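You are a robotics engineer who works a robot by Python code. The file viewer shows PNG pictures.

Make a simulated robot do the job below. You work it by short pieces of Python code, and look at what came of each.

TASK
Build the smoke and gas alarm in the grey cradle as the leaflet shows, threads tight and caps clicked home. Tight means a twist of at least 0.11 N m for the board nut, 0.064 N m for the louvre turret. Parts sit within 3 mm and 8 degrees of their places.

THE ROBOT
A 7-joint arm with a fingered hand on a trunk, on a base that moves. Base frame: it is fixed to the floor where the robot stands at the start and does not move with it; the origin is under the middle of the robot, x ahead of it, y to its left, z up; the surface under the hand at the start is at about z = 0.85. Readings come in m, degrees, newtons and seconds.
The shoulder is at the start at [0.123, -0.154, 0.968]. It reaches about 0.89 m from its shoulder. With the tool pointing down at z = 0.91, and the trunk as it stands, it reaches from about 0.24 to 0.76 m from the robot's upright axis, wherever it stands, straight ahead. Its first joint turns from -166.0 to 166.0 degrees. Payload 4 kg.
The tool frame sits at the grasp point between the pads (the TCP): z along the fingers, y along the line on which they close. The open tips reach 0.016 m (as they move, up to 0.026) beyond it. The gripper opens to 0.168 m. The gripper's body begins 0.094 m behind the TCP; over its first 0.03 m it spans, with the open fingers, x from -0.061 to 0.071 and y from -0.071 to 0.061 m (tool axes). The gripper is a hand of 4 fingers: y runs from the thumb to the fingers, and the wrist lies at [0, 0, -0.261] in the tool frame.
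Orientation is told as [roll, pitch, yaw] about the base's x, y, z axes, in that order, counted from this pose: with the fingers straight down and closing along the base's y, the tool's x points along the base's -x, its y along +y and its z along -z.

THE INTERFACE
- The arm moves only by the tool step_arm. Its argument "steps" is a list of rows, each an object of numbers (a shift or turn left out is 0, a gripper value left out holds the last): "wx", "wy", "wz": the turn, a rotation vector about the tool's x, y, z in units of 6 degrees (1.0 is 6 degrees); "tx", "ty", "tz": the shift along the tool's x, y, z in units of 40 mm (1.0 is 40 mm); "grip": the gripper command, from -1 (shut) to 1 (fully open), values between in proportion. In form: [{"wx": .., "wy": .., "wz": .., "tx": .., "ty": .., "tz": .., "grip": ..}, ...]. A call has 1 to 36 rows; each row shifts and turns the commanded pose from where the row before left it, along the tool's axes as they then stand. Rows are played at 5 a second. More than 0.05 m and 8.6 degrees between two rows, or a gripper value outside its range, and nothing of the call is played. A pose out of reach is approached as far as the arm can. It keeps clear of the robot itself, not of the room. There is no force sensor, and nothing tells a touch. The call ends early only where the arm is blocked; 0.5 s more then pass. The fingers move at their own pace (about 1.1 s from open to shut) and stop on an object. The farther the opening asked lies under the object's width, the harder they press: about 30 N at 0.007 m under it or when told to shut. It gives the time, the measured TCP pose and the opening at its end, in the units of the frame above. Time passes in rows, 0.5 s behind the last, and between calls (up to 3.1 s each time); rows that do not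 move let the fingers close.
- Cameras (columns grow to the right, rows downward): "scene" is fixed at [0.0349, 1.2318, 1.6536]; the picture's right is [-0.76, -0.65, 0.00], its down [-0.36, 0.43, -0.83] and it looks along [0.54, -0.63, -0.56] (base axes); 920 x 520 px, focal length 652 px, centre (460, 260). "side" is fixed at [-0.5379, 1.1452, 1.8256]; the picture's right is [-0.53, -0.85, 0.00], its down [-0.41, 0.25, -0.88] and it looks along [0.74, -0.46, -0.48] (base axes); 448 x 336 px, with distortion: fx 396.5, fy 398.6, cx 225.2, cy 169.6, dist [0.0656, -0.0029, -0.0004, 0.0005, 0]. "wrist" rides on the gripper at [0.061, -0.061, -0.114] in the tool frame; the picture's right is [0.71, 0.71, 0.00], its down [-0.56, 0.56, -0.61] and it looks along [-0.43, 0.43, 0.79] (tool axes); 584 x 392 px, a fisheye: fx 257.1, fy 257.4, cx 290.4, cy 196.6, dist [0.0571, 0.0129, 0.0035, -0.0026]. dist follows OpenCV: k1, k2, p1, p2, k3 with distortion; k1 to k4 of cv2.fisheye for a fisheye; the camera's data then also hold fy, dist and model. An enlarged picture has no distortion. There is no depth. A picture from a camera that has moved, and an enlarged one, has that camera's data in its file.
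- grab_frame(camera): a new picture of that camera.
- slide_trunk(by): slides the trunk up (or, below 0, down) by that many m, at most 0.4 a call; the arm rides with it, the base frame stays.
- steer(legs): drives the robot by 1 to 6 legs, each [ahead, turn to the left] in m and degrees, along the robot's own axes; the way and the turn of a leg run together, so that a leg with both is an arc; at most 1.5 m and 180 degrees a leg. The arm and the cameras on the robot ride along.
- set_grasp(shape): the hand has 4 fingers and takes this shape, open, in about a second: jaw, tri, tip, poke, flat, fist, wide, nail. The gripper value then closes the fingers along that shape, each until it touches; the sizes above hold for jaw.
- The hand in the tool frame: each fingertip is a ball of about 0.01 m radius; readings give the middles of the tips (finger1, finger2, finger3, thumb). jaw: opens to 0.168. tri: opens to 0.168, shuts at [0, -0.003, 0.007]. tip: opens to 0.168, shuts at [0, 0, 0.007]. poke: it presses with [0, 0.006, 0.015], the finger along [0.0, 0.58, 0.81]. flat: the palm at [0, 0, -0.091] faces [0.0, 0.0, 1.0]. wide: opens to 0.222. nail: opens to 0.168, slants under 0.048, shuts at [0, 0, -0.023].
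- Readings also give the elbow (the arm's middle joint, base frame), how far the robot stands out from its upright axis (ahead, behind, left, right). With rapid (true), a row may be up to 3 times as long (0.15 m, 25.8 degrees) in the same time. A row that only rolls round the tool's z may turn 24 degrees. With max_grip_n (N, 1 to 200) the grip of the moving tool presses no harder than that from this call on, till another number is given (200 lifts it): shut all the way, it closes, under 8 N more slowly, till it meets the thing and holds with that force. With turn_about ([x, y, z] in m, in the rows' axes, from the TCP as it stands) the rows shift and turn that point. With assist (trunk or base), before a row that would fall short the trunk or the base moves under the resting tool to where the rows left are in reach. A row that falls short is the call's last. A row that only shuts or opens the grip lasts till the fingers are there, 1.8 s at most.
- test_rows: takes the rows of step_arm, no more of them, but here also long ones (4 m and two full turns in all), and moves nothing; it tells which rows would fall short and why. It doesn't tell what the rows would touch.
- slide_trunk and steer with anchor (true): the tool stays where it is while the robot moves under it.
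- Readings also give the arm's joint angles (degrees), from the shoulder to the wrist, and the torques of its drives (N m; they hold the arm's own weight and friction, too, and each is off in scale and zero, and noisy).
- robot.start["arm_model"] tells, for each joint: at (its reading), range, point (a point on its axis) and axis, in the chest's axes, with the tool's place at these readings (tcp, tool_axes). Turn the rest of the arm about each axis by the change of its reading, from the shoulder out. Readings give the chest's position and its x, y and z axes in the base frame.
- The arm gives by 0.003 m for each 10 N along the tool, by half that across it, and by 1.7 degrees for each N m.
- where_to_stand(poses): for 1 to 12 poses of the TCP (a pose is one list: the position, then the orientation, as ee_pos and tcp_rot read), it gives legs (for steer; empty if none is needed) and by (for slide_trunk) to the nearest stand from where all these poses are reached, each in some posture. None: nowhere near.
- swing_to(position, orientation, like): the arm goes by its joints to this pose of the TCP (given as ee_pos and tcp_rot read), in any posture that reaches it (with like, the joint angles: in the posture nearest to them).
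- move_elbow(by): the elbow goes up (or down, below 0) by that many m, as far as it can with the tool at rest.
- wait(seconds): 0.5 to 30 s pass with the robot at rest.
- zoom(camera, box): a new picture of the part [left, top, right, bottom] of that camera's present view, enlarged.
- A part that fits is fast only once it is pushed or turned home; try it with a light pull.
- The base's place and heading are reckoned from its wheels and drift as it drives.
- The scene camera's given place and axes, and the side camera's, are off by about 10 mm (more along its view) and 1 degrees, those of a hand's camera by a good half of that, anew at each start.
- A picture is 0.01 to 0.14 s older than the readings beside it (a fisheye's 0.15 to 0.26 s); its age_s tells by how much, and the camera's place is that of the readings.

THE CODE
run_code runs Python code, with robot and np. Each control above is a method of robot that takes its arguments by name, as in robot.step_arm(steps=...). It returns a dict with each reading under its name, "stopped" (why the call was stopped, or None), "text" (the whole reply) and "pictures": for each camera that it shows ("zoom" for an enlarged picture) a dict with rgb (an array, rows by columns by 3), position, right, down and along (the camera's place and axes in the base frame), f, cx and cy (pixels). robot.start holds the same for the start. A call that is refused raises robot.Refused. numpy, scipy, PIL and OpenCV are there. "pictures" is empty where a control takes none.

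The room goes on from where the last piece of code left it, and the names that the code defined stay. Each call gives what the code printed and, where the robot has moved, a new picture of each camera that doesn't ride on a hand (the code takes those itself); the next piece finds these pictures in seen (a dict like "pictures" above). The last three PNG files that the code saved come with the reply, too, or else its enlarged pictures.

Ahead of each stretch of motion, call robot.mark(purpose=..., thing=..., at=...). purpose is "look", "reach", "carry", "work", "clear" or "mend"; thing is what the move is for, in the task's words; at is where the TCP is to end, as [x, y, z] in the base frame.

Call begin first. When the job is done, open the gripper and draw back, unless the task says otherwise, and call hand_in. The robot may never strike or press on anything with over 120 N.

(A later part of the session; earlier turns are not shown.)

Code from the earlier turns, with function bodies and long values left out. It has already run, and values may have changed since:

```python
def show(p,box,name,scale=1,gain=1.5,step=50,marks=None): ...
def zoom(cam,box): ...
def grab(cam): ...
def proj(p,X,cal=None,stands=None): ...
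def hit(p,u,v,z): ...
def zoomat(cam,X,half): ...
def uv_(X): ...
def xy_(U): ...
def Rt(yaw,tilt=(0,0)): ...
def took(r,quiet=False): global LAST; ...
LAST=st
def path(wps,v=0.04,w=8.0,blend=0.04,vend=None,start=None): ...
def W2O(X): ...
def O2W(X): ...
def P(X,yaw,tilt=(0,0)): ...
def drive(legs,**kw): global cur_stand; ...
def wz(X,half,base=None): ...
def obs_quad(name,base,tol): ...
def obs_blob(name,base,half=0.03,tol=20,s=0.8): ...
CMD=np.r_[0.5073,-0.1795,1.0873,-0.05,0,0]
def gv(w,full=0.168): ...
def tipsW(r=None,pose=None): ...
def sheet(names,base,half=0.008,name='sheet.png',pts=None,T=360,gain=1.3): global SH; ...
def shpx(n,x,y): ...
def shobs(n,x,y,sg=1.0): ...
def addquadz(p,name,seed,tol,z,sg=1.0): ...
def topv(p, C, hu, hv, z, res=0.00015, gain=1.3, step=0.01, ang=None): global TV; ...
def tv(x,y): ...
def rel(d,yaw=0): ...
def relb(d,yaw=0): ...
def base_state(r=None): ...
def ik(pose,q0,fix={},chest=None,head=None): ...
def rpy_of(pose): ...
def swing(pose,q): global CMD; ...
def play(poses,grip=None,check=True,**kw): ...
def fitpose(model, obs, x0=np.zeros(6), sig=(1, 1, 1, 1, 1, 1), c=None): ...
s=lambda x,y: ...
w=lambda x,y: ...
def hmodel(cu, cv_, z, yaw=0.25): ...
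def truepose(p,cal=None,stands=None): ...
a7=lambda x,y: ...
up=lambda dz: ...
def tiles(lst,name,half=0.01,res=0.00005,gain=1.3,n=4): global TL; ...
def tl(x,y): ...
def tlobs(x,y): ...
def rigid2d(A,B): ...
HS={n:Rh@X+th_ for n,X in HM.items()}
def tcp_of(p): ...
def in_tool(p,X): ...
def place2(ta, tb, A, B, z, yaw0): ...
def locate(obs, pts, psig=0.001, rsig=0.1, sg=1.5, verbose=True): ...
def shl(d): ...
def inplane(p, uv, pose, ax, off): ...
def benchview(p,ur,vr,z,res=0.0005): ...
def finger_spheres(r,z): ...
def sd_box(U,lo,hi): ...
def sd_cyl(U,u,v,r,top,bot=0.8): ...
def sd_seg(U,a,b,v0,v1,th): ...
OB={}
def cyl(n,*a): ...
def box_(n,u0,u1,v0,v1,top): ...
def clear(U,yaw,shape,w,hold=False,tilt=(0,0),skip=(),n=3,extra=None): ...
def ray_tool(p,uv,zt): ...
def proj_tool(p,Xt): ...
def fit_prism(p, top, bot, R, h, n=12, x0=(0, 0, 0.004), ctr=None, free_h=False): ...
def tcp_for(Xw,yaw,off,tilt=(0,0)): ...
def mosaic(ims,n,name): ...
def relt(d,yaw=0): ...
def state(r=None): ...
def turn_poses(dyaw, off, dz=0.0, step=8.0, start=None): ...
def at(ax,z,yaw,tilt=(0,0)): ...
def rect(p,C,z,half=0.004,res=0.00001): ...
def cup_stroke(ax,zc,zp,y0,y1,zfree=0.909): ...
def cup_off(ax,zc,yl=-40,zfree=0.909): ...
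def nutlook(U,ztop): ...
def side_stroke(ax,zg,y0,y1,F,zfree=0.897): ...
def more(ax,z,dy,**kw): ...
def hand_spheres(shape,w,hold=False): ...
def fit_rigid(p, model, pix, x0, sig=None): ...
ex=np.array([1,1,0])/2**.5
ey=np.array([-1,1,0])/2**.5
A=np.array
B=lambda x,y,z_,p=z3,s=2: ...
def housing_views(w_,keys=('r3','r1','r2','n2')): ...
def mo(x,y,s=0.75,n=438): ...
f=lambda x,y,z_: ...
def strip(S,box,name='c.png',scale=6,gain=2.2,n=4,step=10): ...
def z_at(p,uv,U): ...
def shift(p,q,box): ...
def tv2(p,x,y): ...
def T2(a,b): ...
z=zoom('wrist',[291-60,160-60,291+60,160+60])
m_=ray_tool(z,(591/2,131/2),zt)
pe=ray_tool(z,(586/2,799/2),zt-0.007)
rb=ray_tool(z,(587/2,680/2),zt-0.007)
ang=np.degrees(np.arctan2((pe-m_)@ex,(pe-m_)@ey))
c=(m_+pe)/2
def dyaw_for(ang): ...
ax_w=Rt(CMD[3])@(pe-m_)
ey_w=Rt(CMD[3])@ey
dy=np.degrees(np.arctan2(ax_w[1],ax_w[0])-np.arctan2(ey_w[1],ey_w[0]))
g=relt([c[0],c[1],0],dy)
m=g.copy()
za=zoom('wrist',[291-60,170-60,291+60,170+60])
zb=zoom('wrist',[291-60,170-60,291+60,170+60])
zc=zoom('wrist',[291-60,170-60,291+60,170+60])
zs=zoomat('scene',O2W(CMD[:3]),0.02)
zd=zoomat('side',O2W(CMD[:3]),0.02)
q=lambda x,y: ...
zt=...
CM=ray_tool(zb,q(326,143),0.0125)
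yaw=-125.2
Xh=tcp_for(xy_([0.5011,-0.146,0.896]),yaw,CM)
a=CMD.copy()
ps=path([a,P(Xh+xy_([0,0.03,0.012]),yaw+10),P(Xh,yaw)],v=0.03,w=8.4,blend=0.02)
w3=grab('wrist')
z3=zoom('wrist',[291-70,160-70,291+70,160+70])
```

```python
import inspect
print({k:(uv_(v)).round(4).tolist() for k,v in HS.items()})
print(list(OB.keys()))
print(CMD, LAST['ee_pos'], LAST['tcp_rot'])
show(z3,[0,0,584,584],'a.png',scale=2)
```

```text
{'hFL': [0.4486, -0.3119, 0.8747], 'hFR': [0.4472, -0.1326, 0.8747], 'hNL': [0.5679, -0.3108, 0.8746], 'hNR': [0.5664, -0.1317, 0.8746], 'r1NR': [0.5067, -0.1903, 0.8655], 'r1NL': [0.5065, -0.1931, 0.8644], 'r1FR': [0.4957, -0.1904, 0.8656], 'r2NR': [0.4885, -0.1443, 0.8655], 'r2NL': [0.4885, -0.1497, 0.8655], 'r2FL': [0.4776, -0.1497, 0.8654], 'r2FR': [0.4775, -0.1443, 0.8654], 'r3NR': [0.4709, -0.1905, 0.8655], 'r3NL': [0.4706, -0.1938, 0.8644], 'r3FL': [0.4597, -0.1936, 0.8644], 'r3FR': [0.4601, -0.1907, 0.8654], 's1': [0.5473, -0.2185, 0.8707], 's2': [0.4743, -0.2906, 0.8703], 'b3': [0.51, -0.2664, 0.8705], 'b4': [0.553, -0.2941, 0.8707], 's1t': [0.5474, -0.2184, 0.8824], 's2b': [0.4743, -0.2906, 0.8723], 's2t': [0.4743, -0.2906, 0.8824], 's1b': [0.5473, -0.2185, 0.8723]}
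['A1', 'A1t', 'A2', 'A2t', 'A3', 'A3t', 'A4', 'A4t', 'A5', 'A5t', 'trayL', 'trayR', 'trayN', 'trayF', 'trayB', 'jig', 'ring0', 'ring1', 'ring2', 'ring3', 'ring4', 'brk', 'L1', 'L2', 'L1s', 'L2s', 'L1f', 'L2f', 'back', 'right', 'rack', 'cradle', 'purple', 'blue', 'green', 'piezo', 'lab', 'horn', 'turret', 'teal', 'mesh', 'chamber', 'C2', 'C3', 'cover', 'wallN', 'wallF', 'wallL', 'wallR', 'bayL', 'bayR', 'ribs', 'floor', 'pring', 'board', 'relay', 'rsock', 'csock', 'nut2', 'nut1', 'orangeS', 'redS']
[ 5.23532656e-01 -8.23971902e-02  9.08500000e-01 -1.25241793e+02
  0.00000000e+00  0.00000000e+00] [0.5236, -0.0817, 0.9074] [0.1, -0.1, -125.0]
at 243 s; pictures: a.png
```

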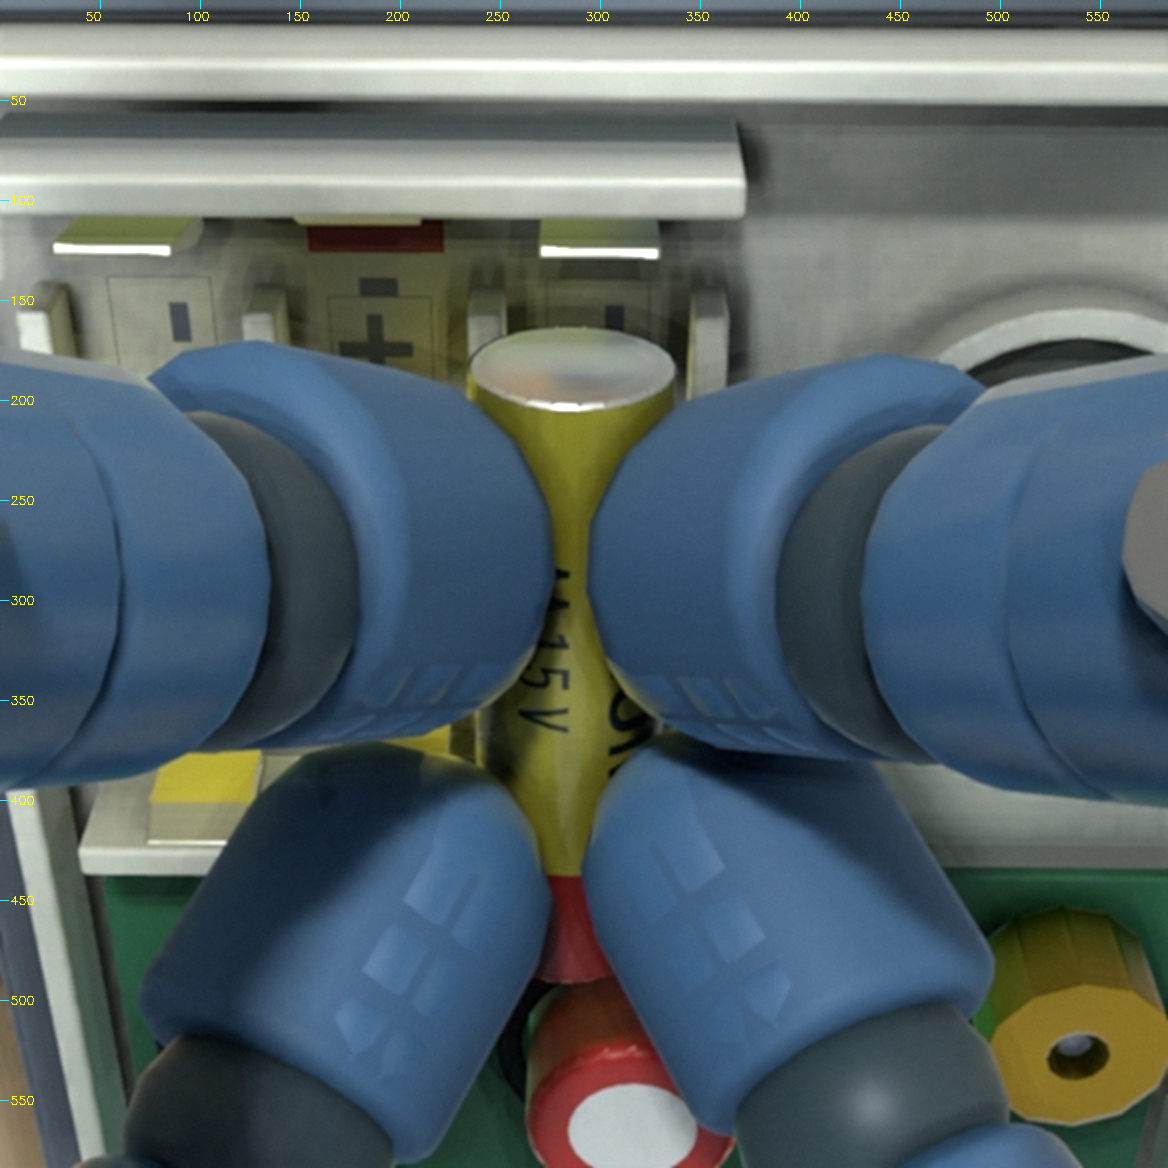

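```python
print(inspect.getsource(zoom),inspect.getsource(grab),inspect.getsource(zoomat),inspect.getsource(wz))
h=lambda x,y:A([x/2,y/2])-0.25
locate([('r2NL',z3,h(443,252)),('r2FL',z3,h(308,250)),('s1t',z3,h(1076,1046))],HS)
t,R=tcp_of(z3); print('tcp',uv_(t).round(4),'cmd',uv_(O2W(CMD[:3])).round(4))
for n,px,z in [('spr far L',h(541,252),0.880),('spr far R',h(659,252),0.880),('spr near L',h(54,248),0.880),('spr near R',h(170,248),0.880),('red',h(632,1130),0.890)]:
    print(n,uv_(hit(z3,*px,z)).round(4))
c=ray_tool(z3,h(574,369),0.0125); print('cell - end',c.round(4),uv_(t+R@c).round(4), 'dir',uv_(R@ey).round(4))
c=ray_tool(z3,h(572,980),0.0055); print('cell + shoulder',c.round(4),uv_(t+R@c).round(4))
```

```text
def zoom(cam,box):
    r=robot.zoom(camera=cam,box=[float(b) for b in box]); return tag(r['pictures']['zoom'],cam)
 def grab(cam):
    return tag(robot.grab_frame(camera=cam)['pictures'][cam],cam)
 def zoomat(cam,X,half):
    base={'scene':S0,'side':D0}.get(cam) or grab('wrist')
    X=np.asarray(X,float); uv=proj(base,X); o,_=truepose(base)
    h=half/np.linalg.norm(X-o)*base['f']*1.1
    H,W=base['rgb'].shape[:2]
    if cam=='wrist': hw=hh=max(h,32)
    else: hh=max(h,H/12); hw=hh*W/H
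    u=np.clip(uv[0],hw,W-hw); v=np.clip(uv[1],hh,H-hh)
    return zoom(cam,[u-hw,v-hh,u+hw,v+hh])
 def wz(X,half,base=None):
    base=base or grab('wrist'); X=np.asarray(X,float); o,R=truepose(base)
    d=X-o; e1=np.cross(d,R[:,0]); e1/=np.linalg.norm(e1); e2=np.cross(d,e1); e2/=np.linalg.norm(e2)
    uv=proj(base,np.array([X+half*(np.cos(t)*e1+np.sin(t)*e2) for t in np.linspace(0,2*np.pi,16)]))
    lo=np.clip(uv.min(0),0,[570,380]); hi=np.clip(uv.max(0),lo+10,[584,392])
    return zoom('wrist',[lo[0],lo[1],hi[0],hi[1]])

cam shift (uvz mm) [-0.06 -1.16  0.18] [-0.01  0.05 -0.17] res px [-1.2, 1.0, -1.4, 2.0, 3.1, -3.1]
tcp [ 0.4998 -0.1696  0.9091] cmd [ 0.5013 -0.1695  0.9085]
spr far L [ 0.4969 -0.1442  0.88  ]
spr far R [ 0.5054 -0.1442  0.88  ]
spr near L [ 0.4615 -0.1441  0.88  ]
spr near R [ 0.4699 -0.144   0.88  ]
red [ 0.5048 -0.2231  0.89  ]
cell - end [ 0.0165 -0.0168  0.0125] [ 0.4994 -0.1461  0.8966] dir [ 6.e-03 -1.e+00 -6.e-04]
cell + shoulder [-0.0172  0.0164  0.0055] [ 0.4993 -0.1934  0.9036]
at 243 s; pictures: none, as the robot has not moved
```

```python
tgt=relb([0.0018,0,-0.017]); robot.mark(purpose='carry',thing='yellow cell',at=[float(x) for x in tgt[:3]])
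print(LAST['joint torques'])
r=play(path([relb([0.0018,0,-0.007]),tgt],v=0.004,blend=0.003)); state()
w4=grab('wrist'); z4=zoom('wrist',[221,90,361,230]); show(z4,[0,0,584,584],'a.png',scale=2)
s4=zoomat('scene',xy_([0.49,-0.17,0.88]),0.05); show(s4,[0,0,920,520],'b.png',scale=1.3)
```

```text
[-0.15, 0.29, -7.78, -5.57, 0.05, -0.01, -0.05]
t 244.7 stopped None ee [0.5253, -0.0823, 0.893] [0.1, -0.2, -125.0] w 0.0211 
 q [65.6, -79.0, 5.1, 124.0, 0.2, 51.0, 48.2] tau [-0.14, -0.19, -7.66, -4.89, -0.49, -0.11, -0.06] chest [0.101, 0.0001, 1.0492]
 meas-cmd mm [-0.  -0.2  1.5] deg [ 0.24 -0.22  0.03]
tips [[14.9, -0.1, 4.9], [-0.4, 14.1, 4.6], [-17.6, -0.1, 4.2], [0.1, -16.1, 5.8]]
at 245 s; pictures: scene, side, a.png, b.png
```

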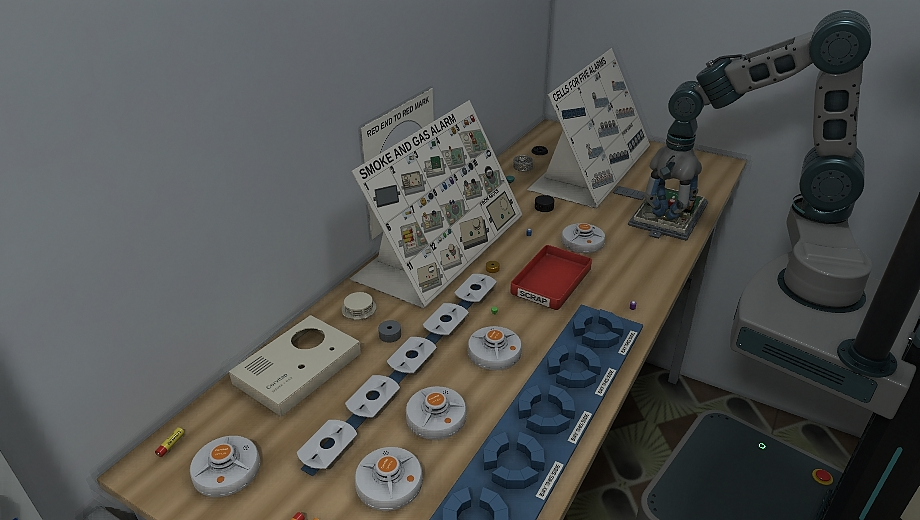

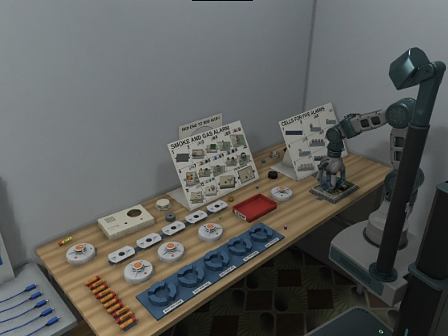

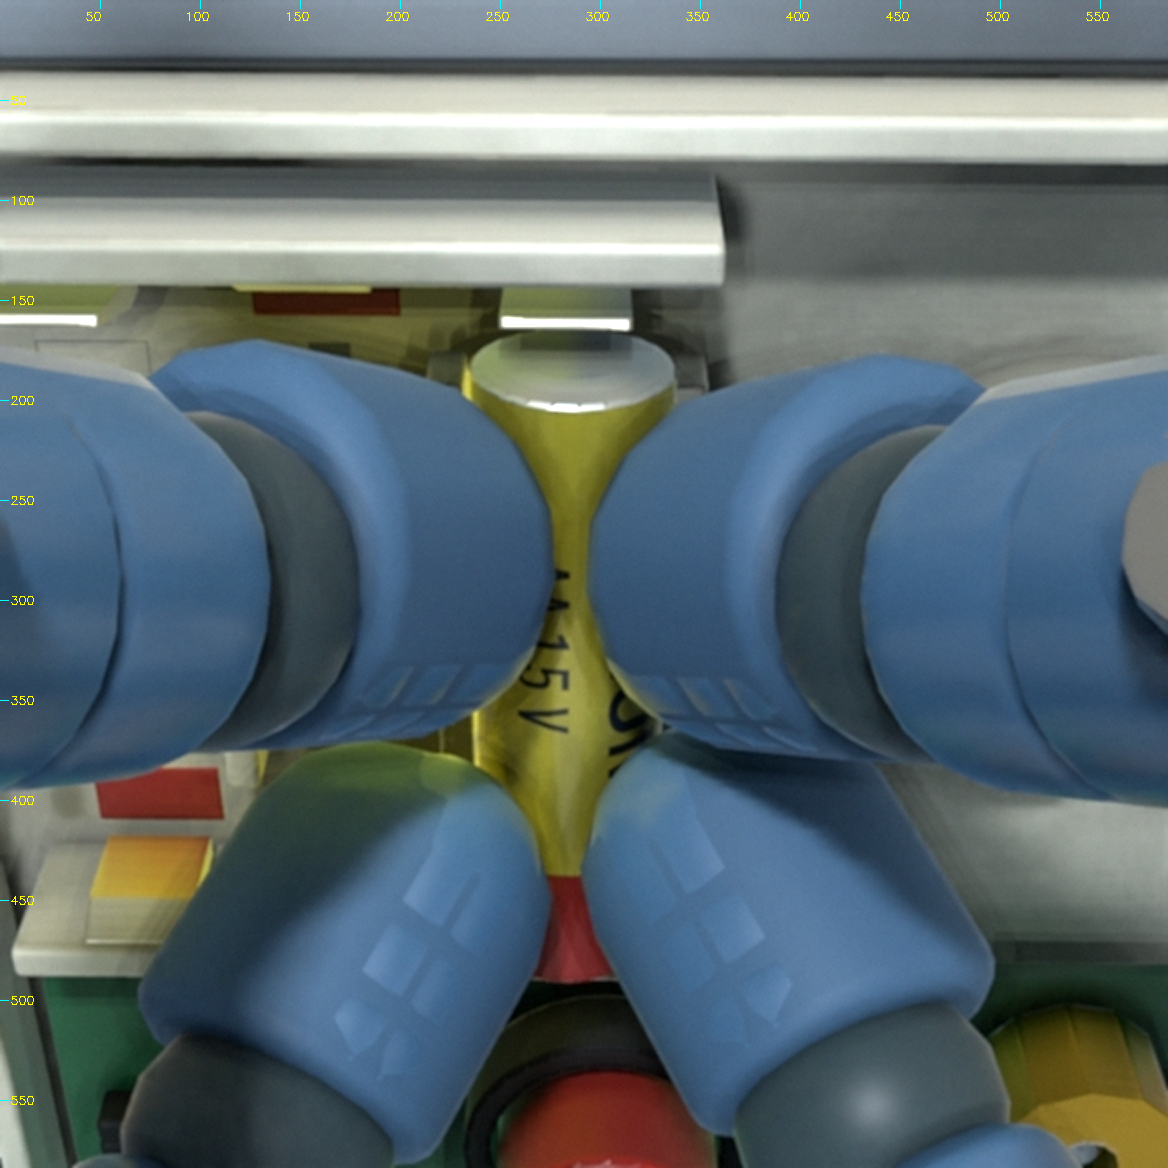

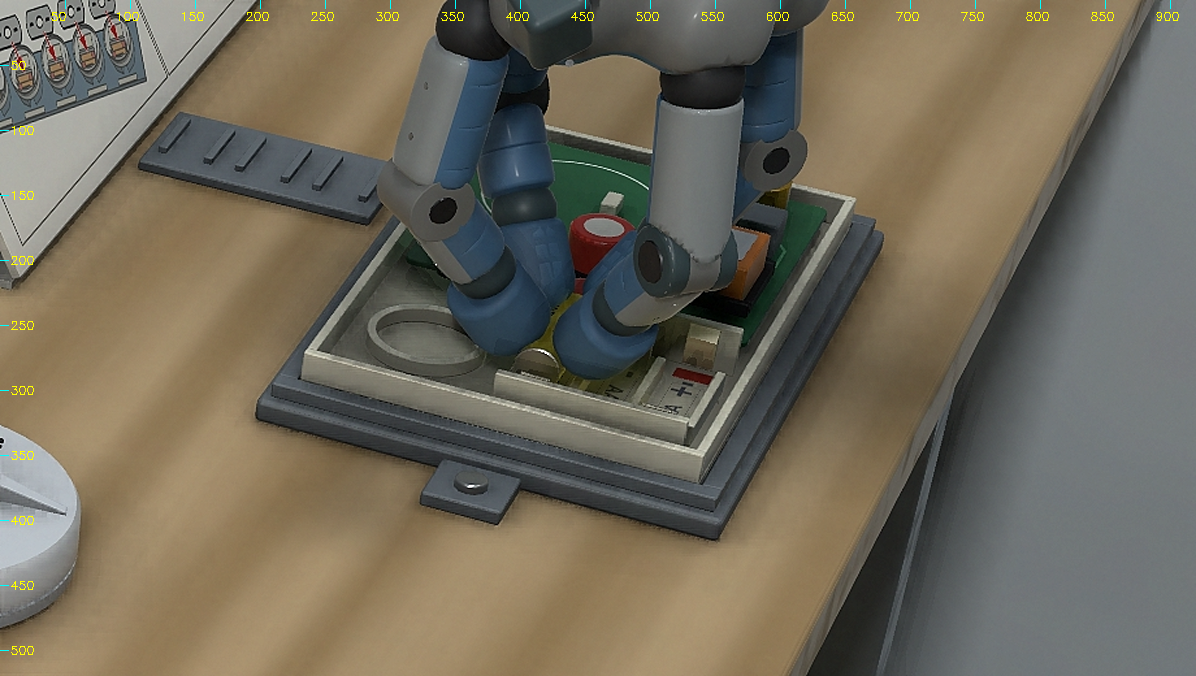

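```python
tgt=relb([0.0002,0,-0.005]); robot.mark(purpose='work',thing='yellow cell',at=[float(x) for x in tgt[:3]])
r=play(path([tgt],v=0.0018)); state()
w5=grab('wrist'); z5=zoom('wrist',[221,90,361,230]); show(z5,[0,0,584,584],'a.png',scale=2)
s5=zoomat('scene',xy_([0.49,-0.17,0.88]),0.05); show(s5,[0,0,920,520],'b.png',scale=1.3)
```

```text
t 245.8 stopped None ee [0.5258, -0.0832, 0.8873] [0.2, -0.1, -125.0] w 0.0211 
 q [65.5, -79.0, 5.6, 124.5, 0.2, 49.9, 48.2] tau [-0.86, -0.79, -7.8, -4.73, -0.76, -0.13, -0.02] chest [0.101, 0.0001, 1.0492]
 meas-cmd mm [ 0.3 -1.1  0.8] deg [ 0.24 -0.2  -0.11]
tips [[14.9, -0.1, 4.9], [-0.4, 14.1, 4.6], [-17.6, -0.1, 4.2], [0.1, -16.1, 5.8]]
at 246 s; pictures: scene, side, a.png, b.png
```

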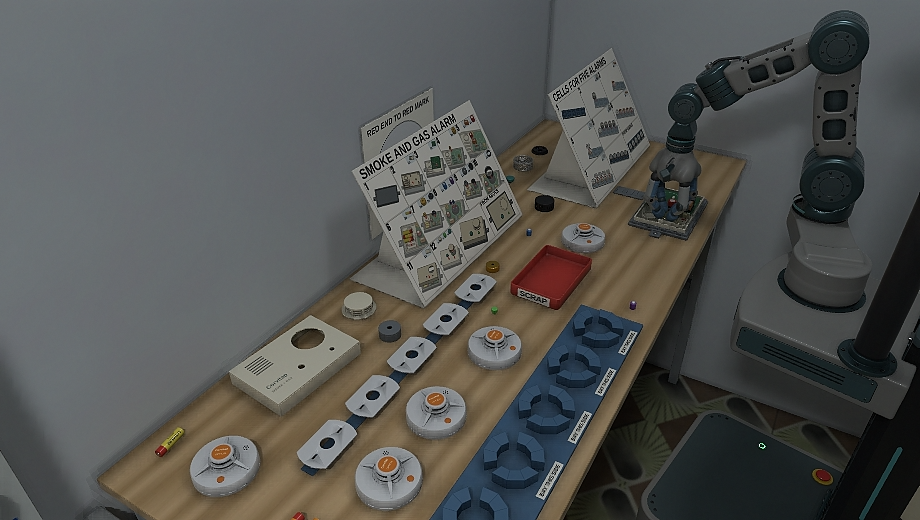

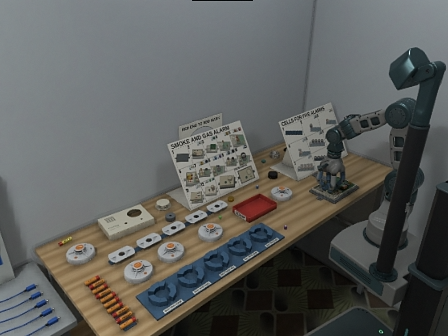

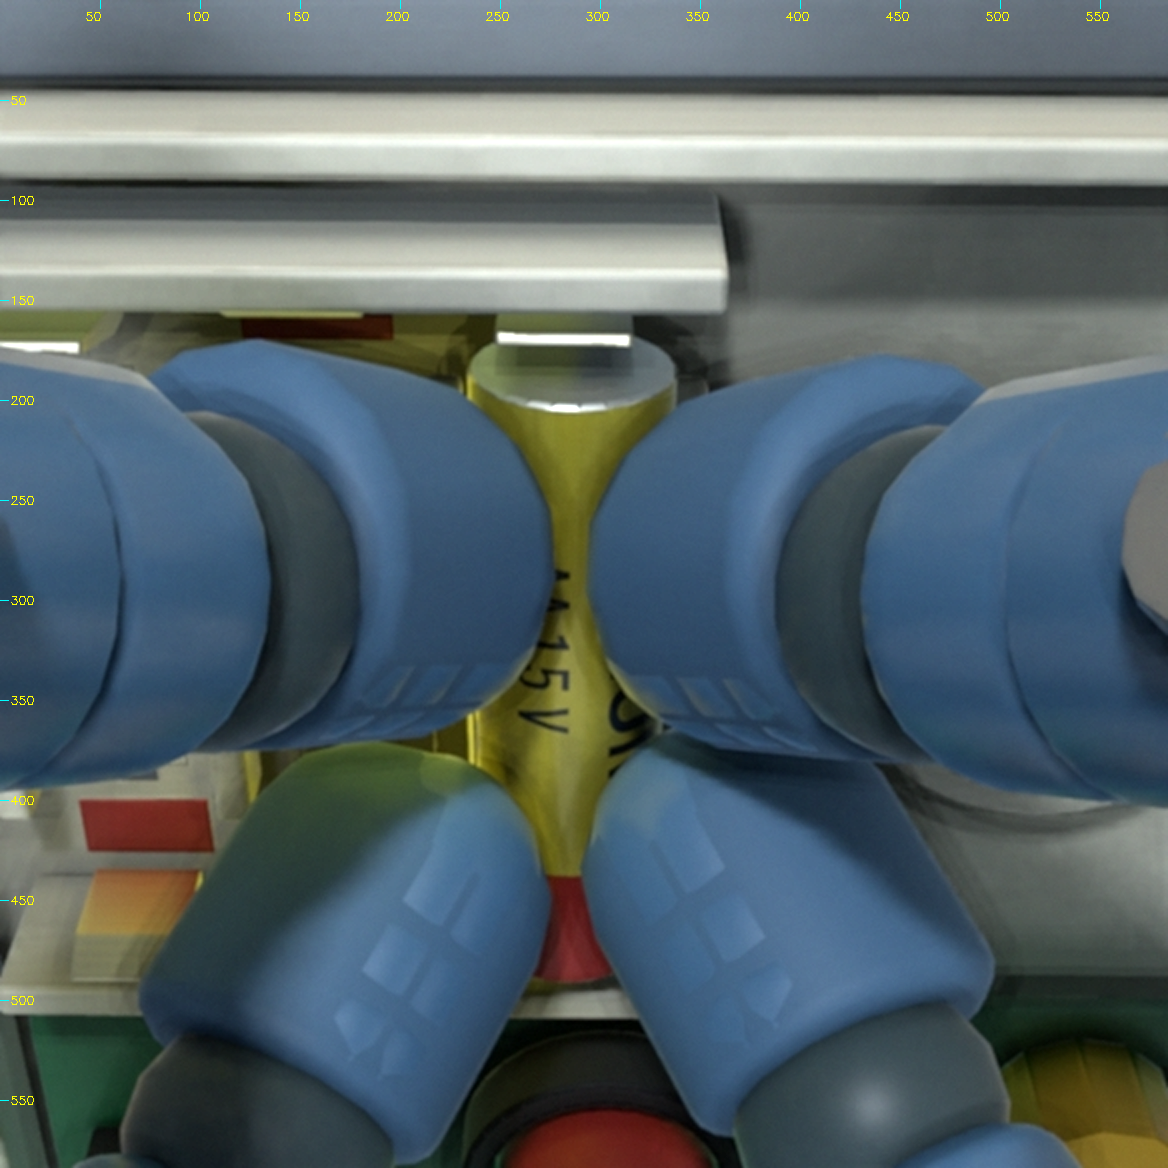

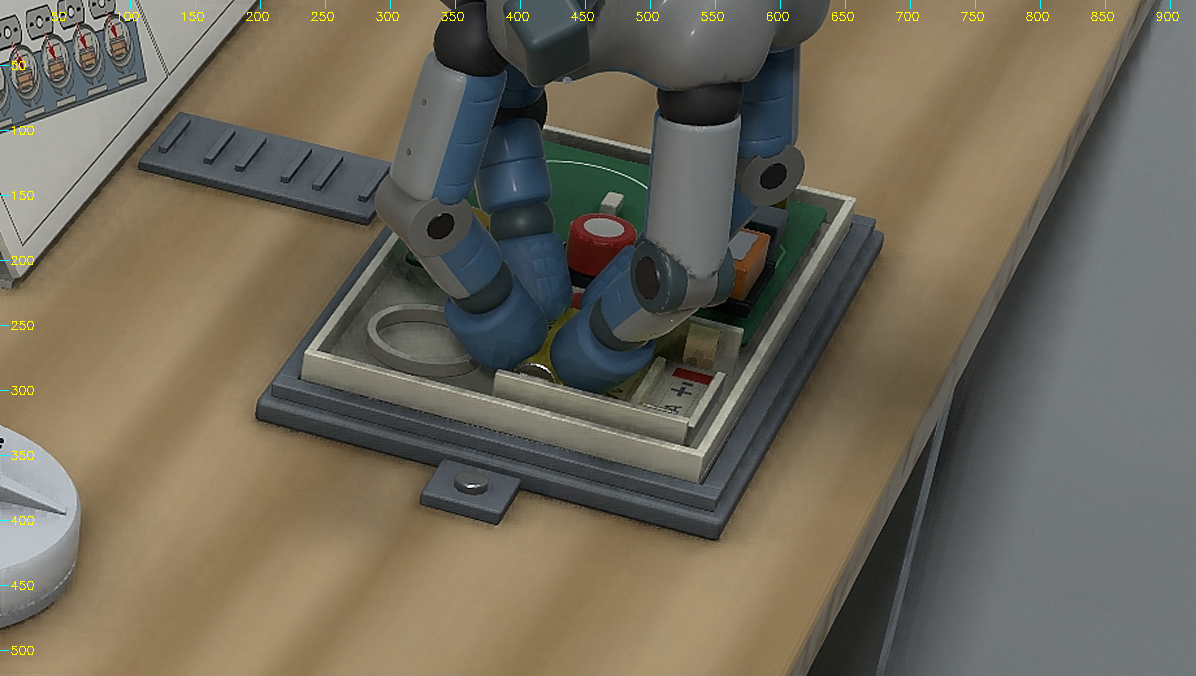

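```python
tgt=relb([0,-0.0008,-0.005]); robot.mark(purpose='work',thing='yellow cell',at=[float(x) for x in tgt[:3]])
r=play(path([tgt],v=0.0018)); state()
w6=grab('wrist'); z6=zoom('wrist',[221,90,361,230]); show(z6,[0,0,584,584],'a.png',scale=2)
s6=zoomat('scene',xy_([0.49,-0.17,0.88]),0.05); show(s6,[0,0,920,520],'b.png',scale=1.3)
```

```text
t 247.1 stopped None ee [0.5252, -0.0818, 0.8854] [0.1, -0.1, -125.3] w 0.0213 
 q [65.5, -78.9, 5.9, 124.8, 0.3, 49.2, 48.3] tau [-0.04, -0.75, -6.26, -3.44, -0.16, -0.42, 0.16] chest [0.1005, 0.0002, 1.0493]
 meas-cmd mm [-0.4  1.   3.9] deg [-0.06 -0.14 -0.02]
tips [[14.9, -0.1, 4.9], [-0.4, 14.1, 4.6], [-17.6, -0.1, 4.2], [0.1, -16.1, 5.8]]
at 247 s; pictures: scene, side, a.png, b.png
```

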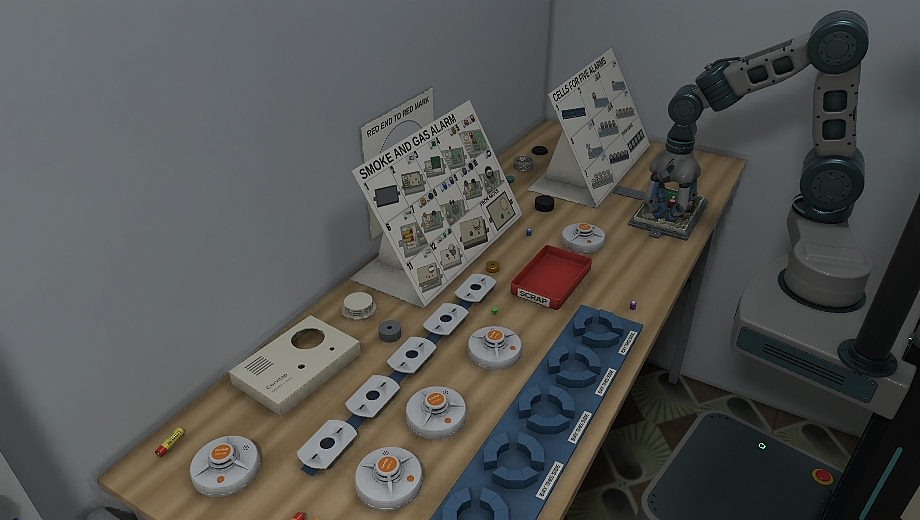

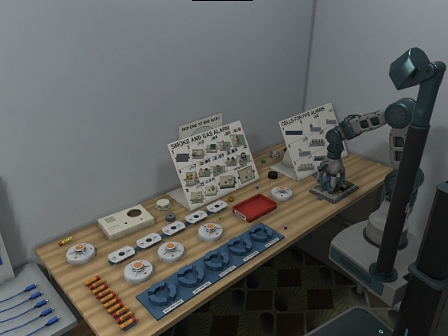

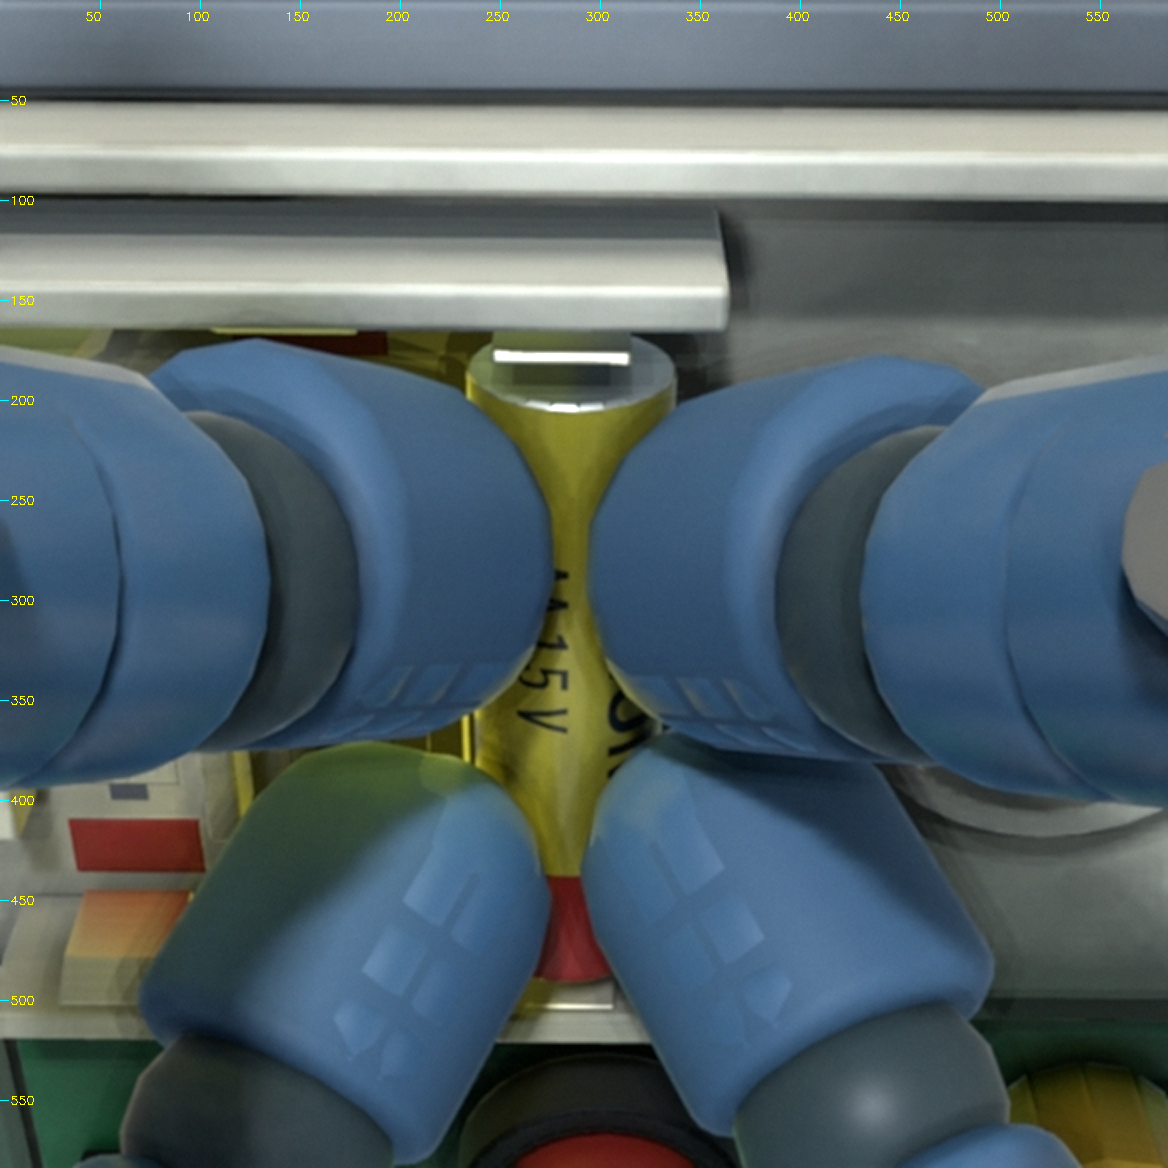

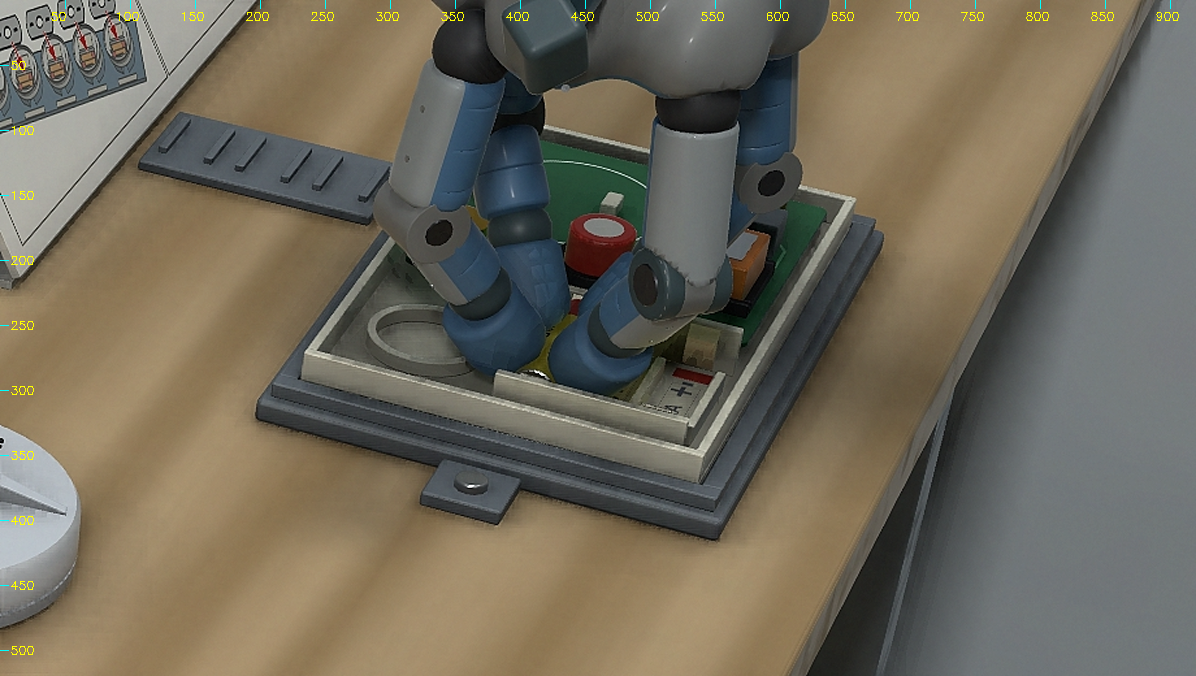

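```python
up=relb([0,0,0.045]); robot.mark(purpose='clear',thing='yellow cell',at=[float(x) for x in up[:3]])
p1=relb([0,0,0.0035]); p2=relb([0,0,0.005])
ps=[p1,p1,p2]+path([up],v=0.018,start=p2)
r=play(ps,grip=[gv(0.031)]*len(ps),max_grip_n=200); state()
w7=grab('wrist'); z7=zoom('wrist',[221,90,361,230]); show(z7,[0,0,584,584],'a.png',scale=2)
s7=zoomat('scene',xy_([0.49,-0.17,0.88]),0.05); show(s7,[0,0,920,520],'b.png',scale=1.3)
```

```text
t 248.7 stopped None ee [0.5239, -0.0808, 0.9276] [0.1, -0.1, -125.4] w 0.0299 
 q [64.6, -78.0, 0.6, 121.6, 0.2, 57.8, 48.5] tau [-0.39, 0.21, -7.21, -5.73, -0.04, 0.05, -0.04] chest [0.1009, 0.0003, 1.0492]
 meas-cmd mm [-1.7  2.   1.1] deg [-0.16 -0.14 -0.02]
tips [[24.8, 0.0, 5.8], [0.0, 24.7, 7.2], [-25.2, 0.3, 7.2], [0.1, -25.3, 6.8]]
at 249 s; pictures: scene, side, a.png, b.png
```

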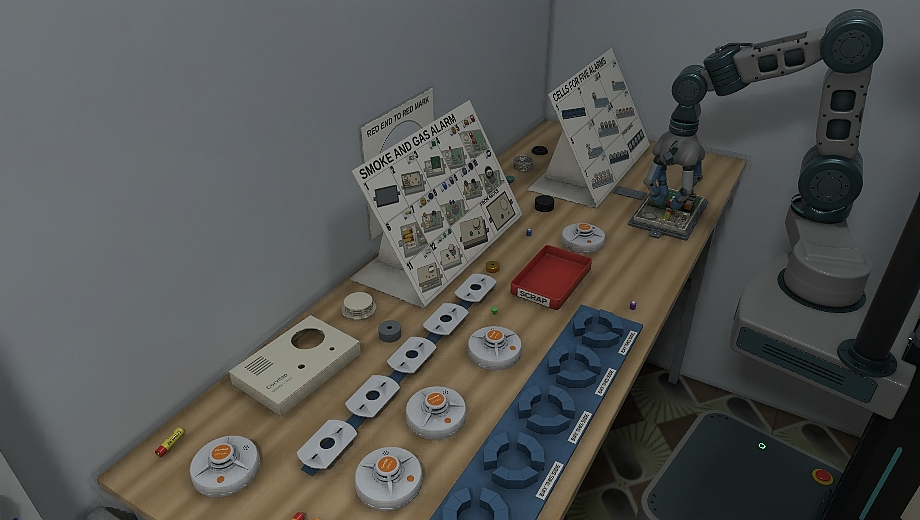

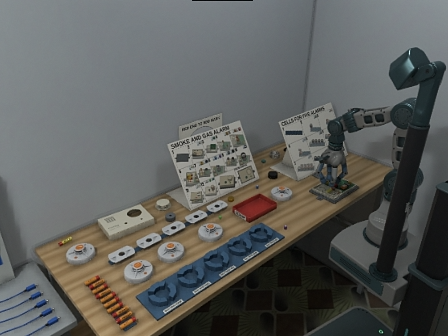

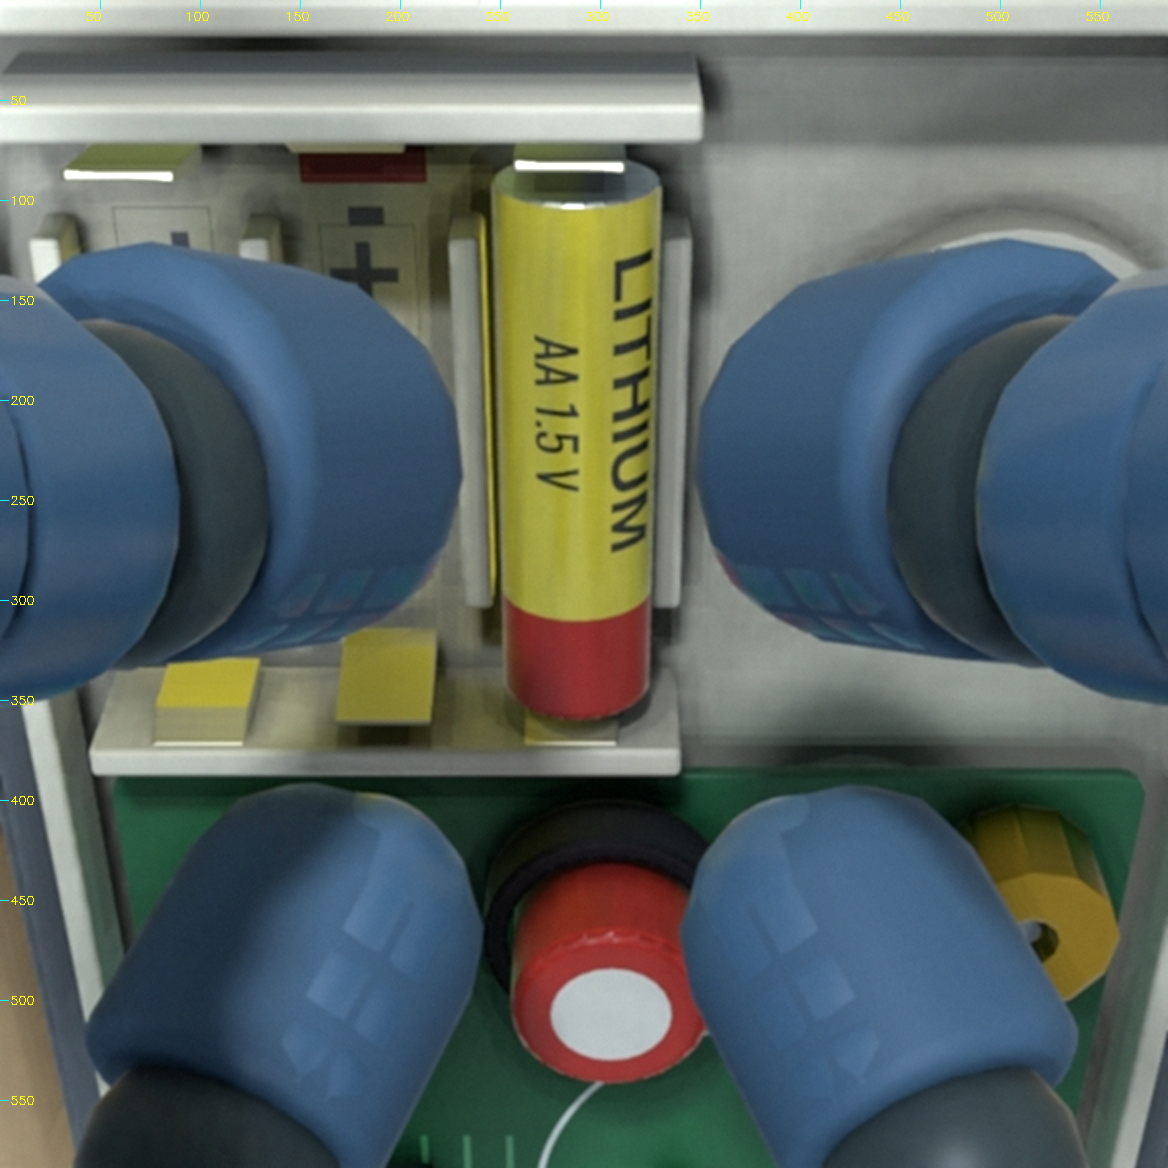

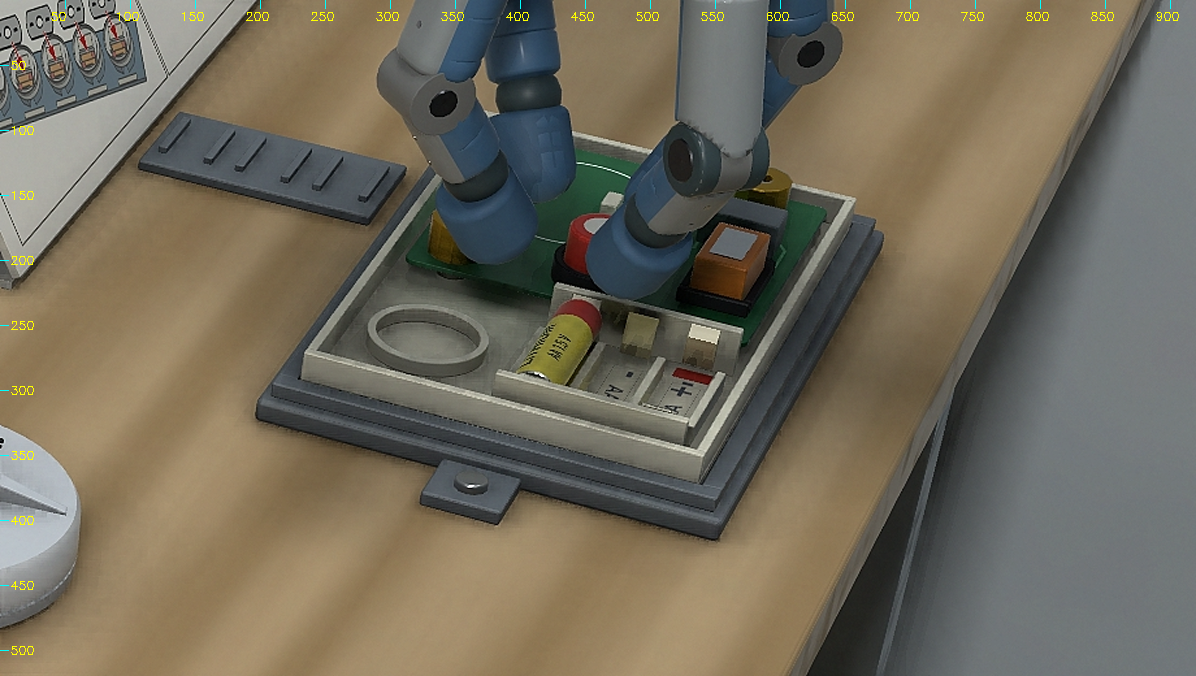

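```python
locate([('r2NL',z7,h(426,181)),('r2FL',z7,h(301,181)),('s1t',z7,h(1034,930))],HS)
for n,px,z in [('sil L1',h(492,195),0.8725),('sil R1',h(662,195),0.8725),('sil L2',h(504,670),0.8725),('sil R2',h(651,670),0.8725),('top -',h(577,207),0.8795),('top +',h(577,718),0.8795),('band',h(577,621),0.8795)]:
    print(n,uv_(hit(z7,*px,z)).round(4))
s8=zoomat('scene',xy_([0.50,-0.17,0.875]),0.02)
def cellmarks(u,z,vs,r=0.007):
    return [xy_([u+r*np.cos(t),v,z+r*np.sin(t)]) for v in vs for t in np.linspace(0,np.pi,9)]
M=cellmarks(0.5011,0.8725,[-0.1465,-0.1845,-0.1945])
show(s8,[250,60,700,460],'a.png',scale=2.5,marks=proj(s8,A(M+[HS['r3NR'],HS['r3FR'],HS['s1t']])))
show(z7,[200,50,400,400],'b.png',scale=3,marks=proj(z7,A(M)))
```

```text
cam shift (uvz mm) [-0.13 -0.94 -1.57] [ 0.02  0.01 -0.09] res px [-0.1, 0.9, -0.4, 1.5, 0.6, -2.9]
sil L1 [ 0.4945 -0.1484  0.8725]
sil R1 [ 0.5086 -0.1484  0.8725]
sil L2 [ 0.4942 -0.1944  0.8725]
sil R2 [ 0.5085 -0.1945  0.8725]
top - [ 0.5016 -0.147   0.8795]
top + [ 0.5013 -0.1955  0.8795]
band [ 0.5014 -0.1849  0.8795]
at 249 s; pictures: a.png, b.png
```

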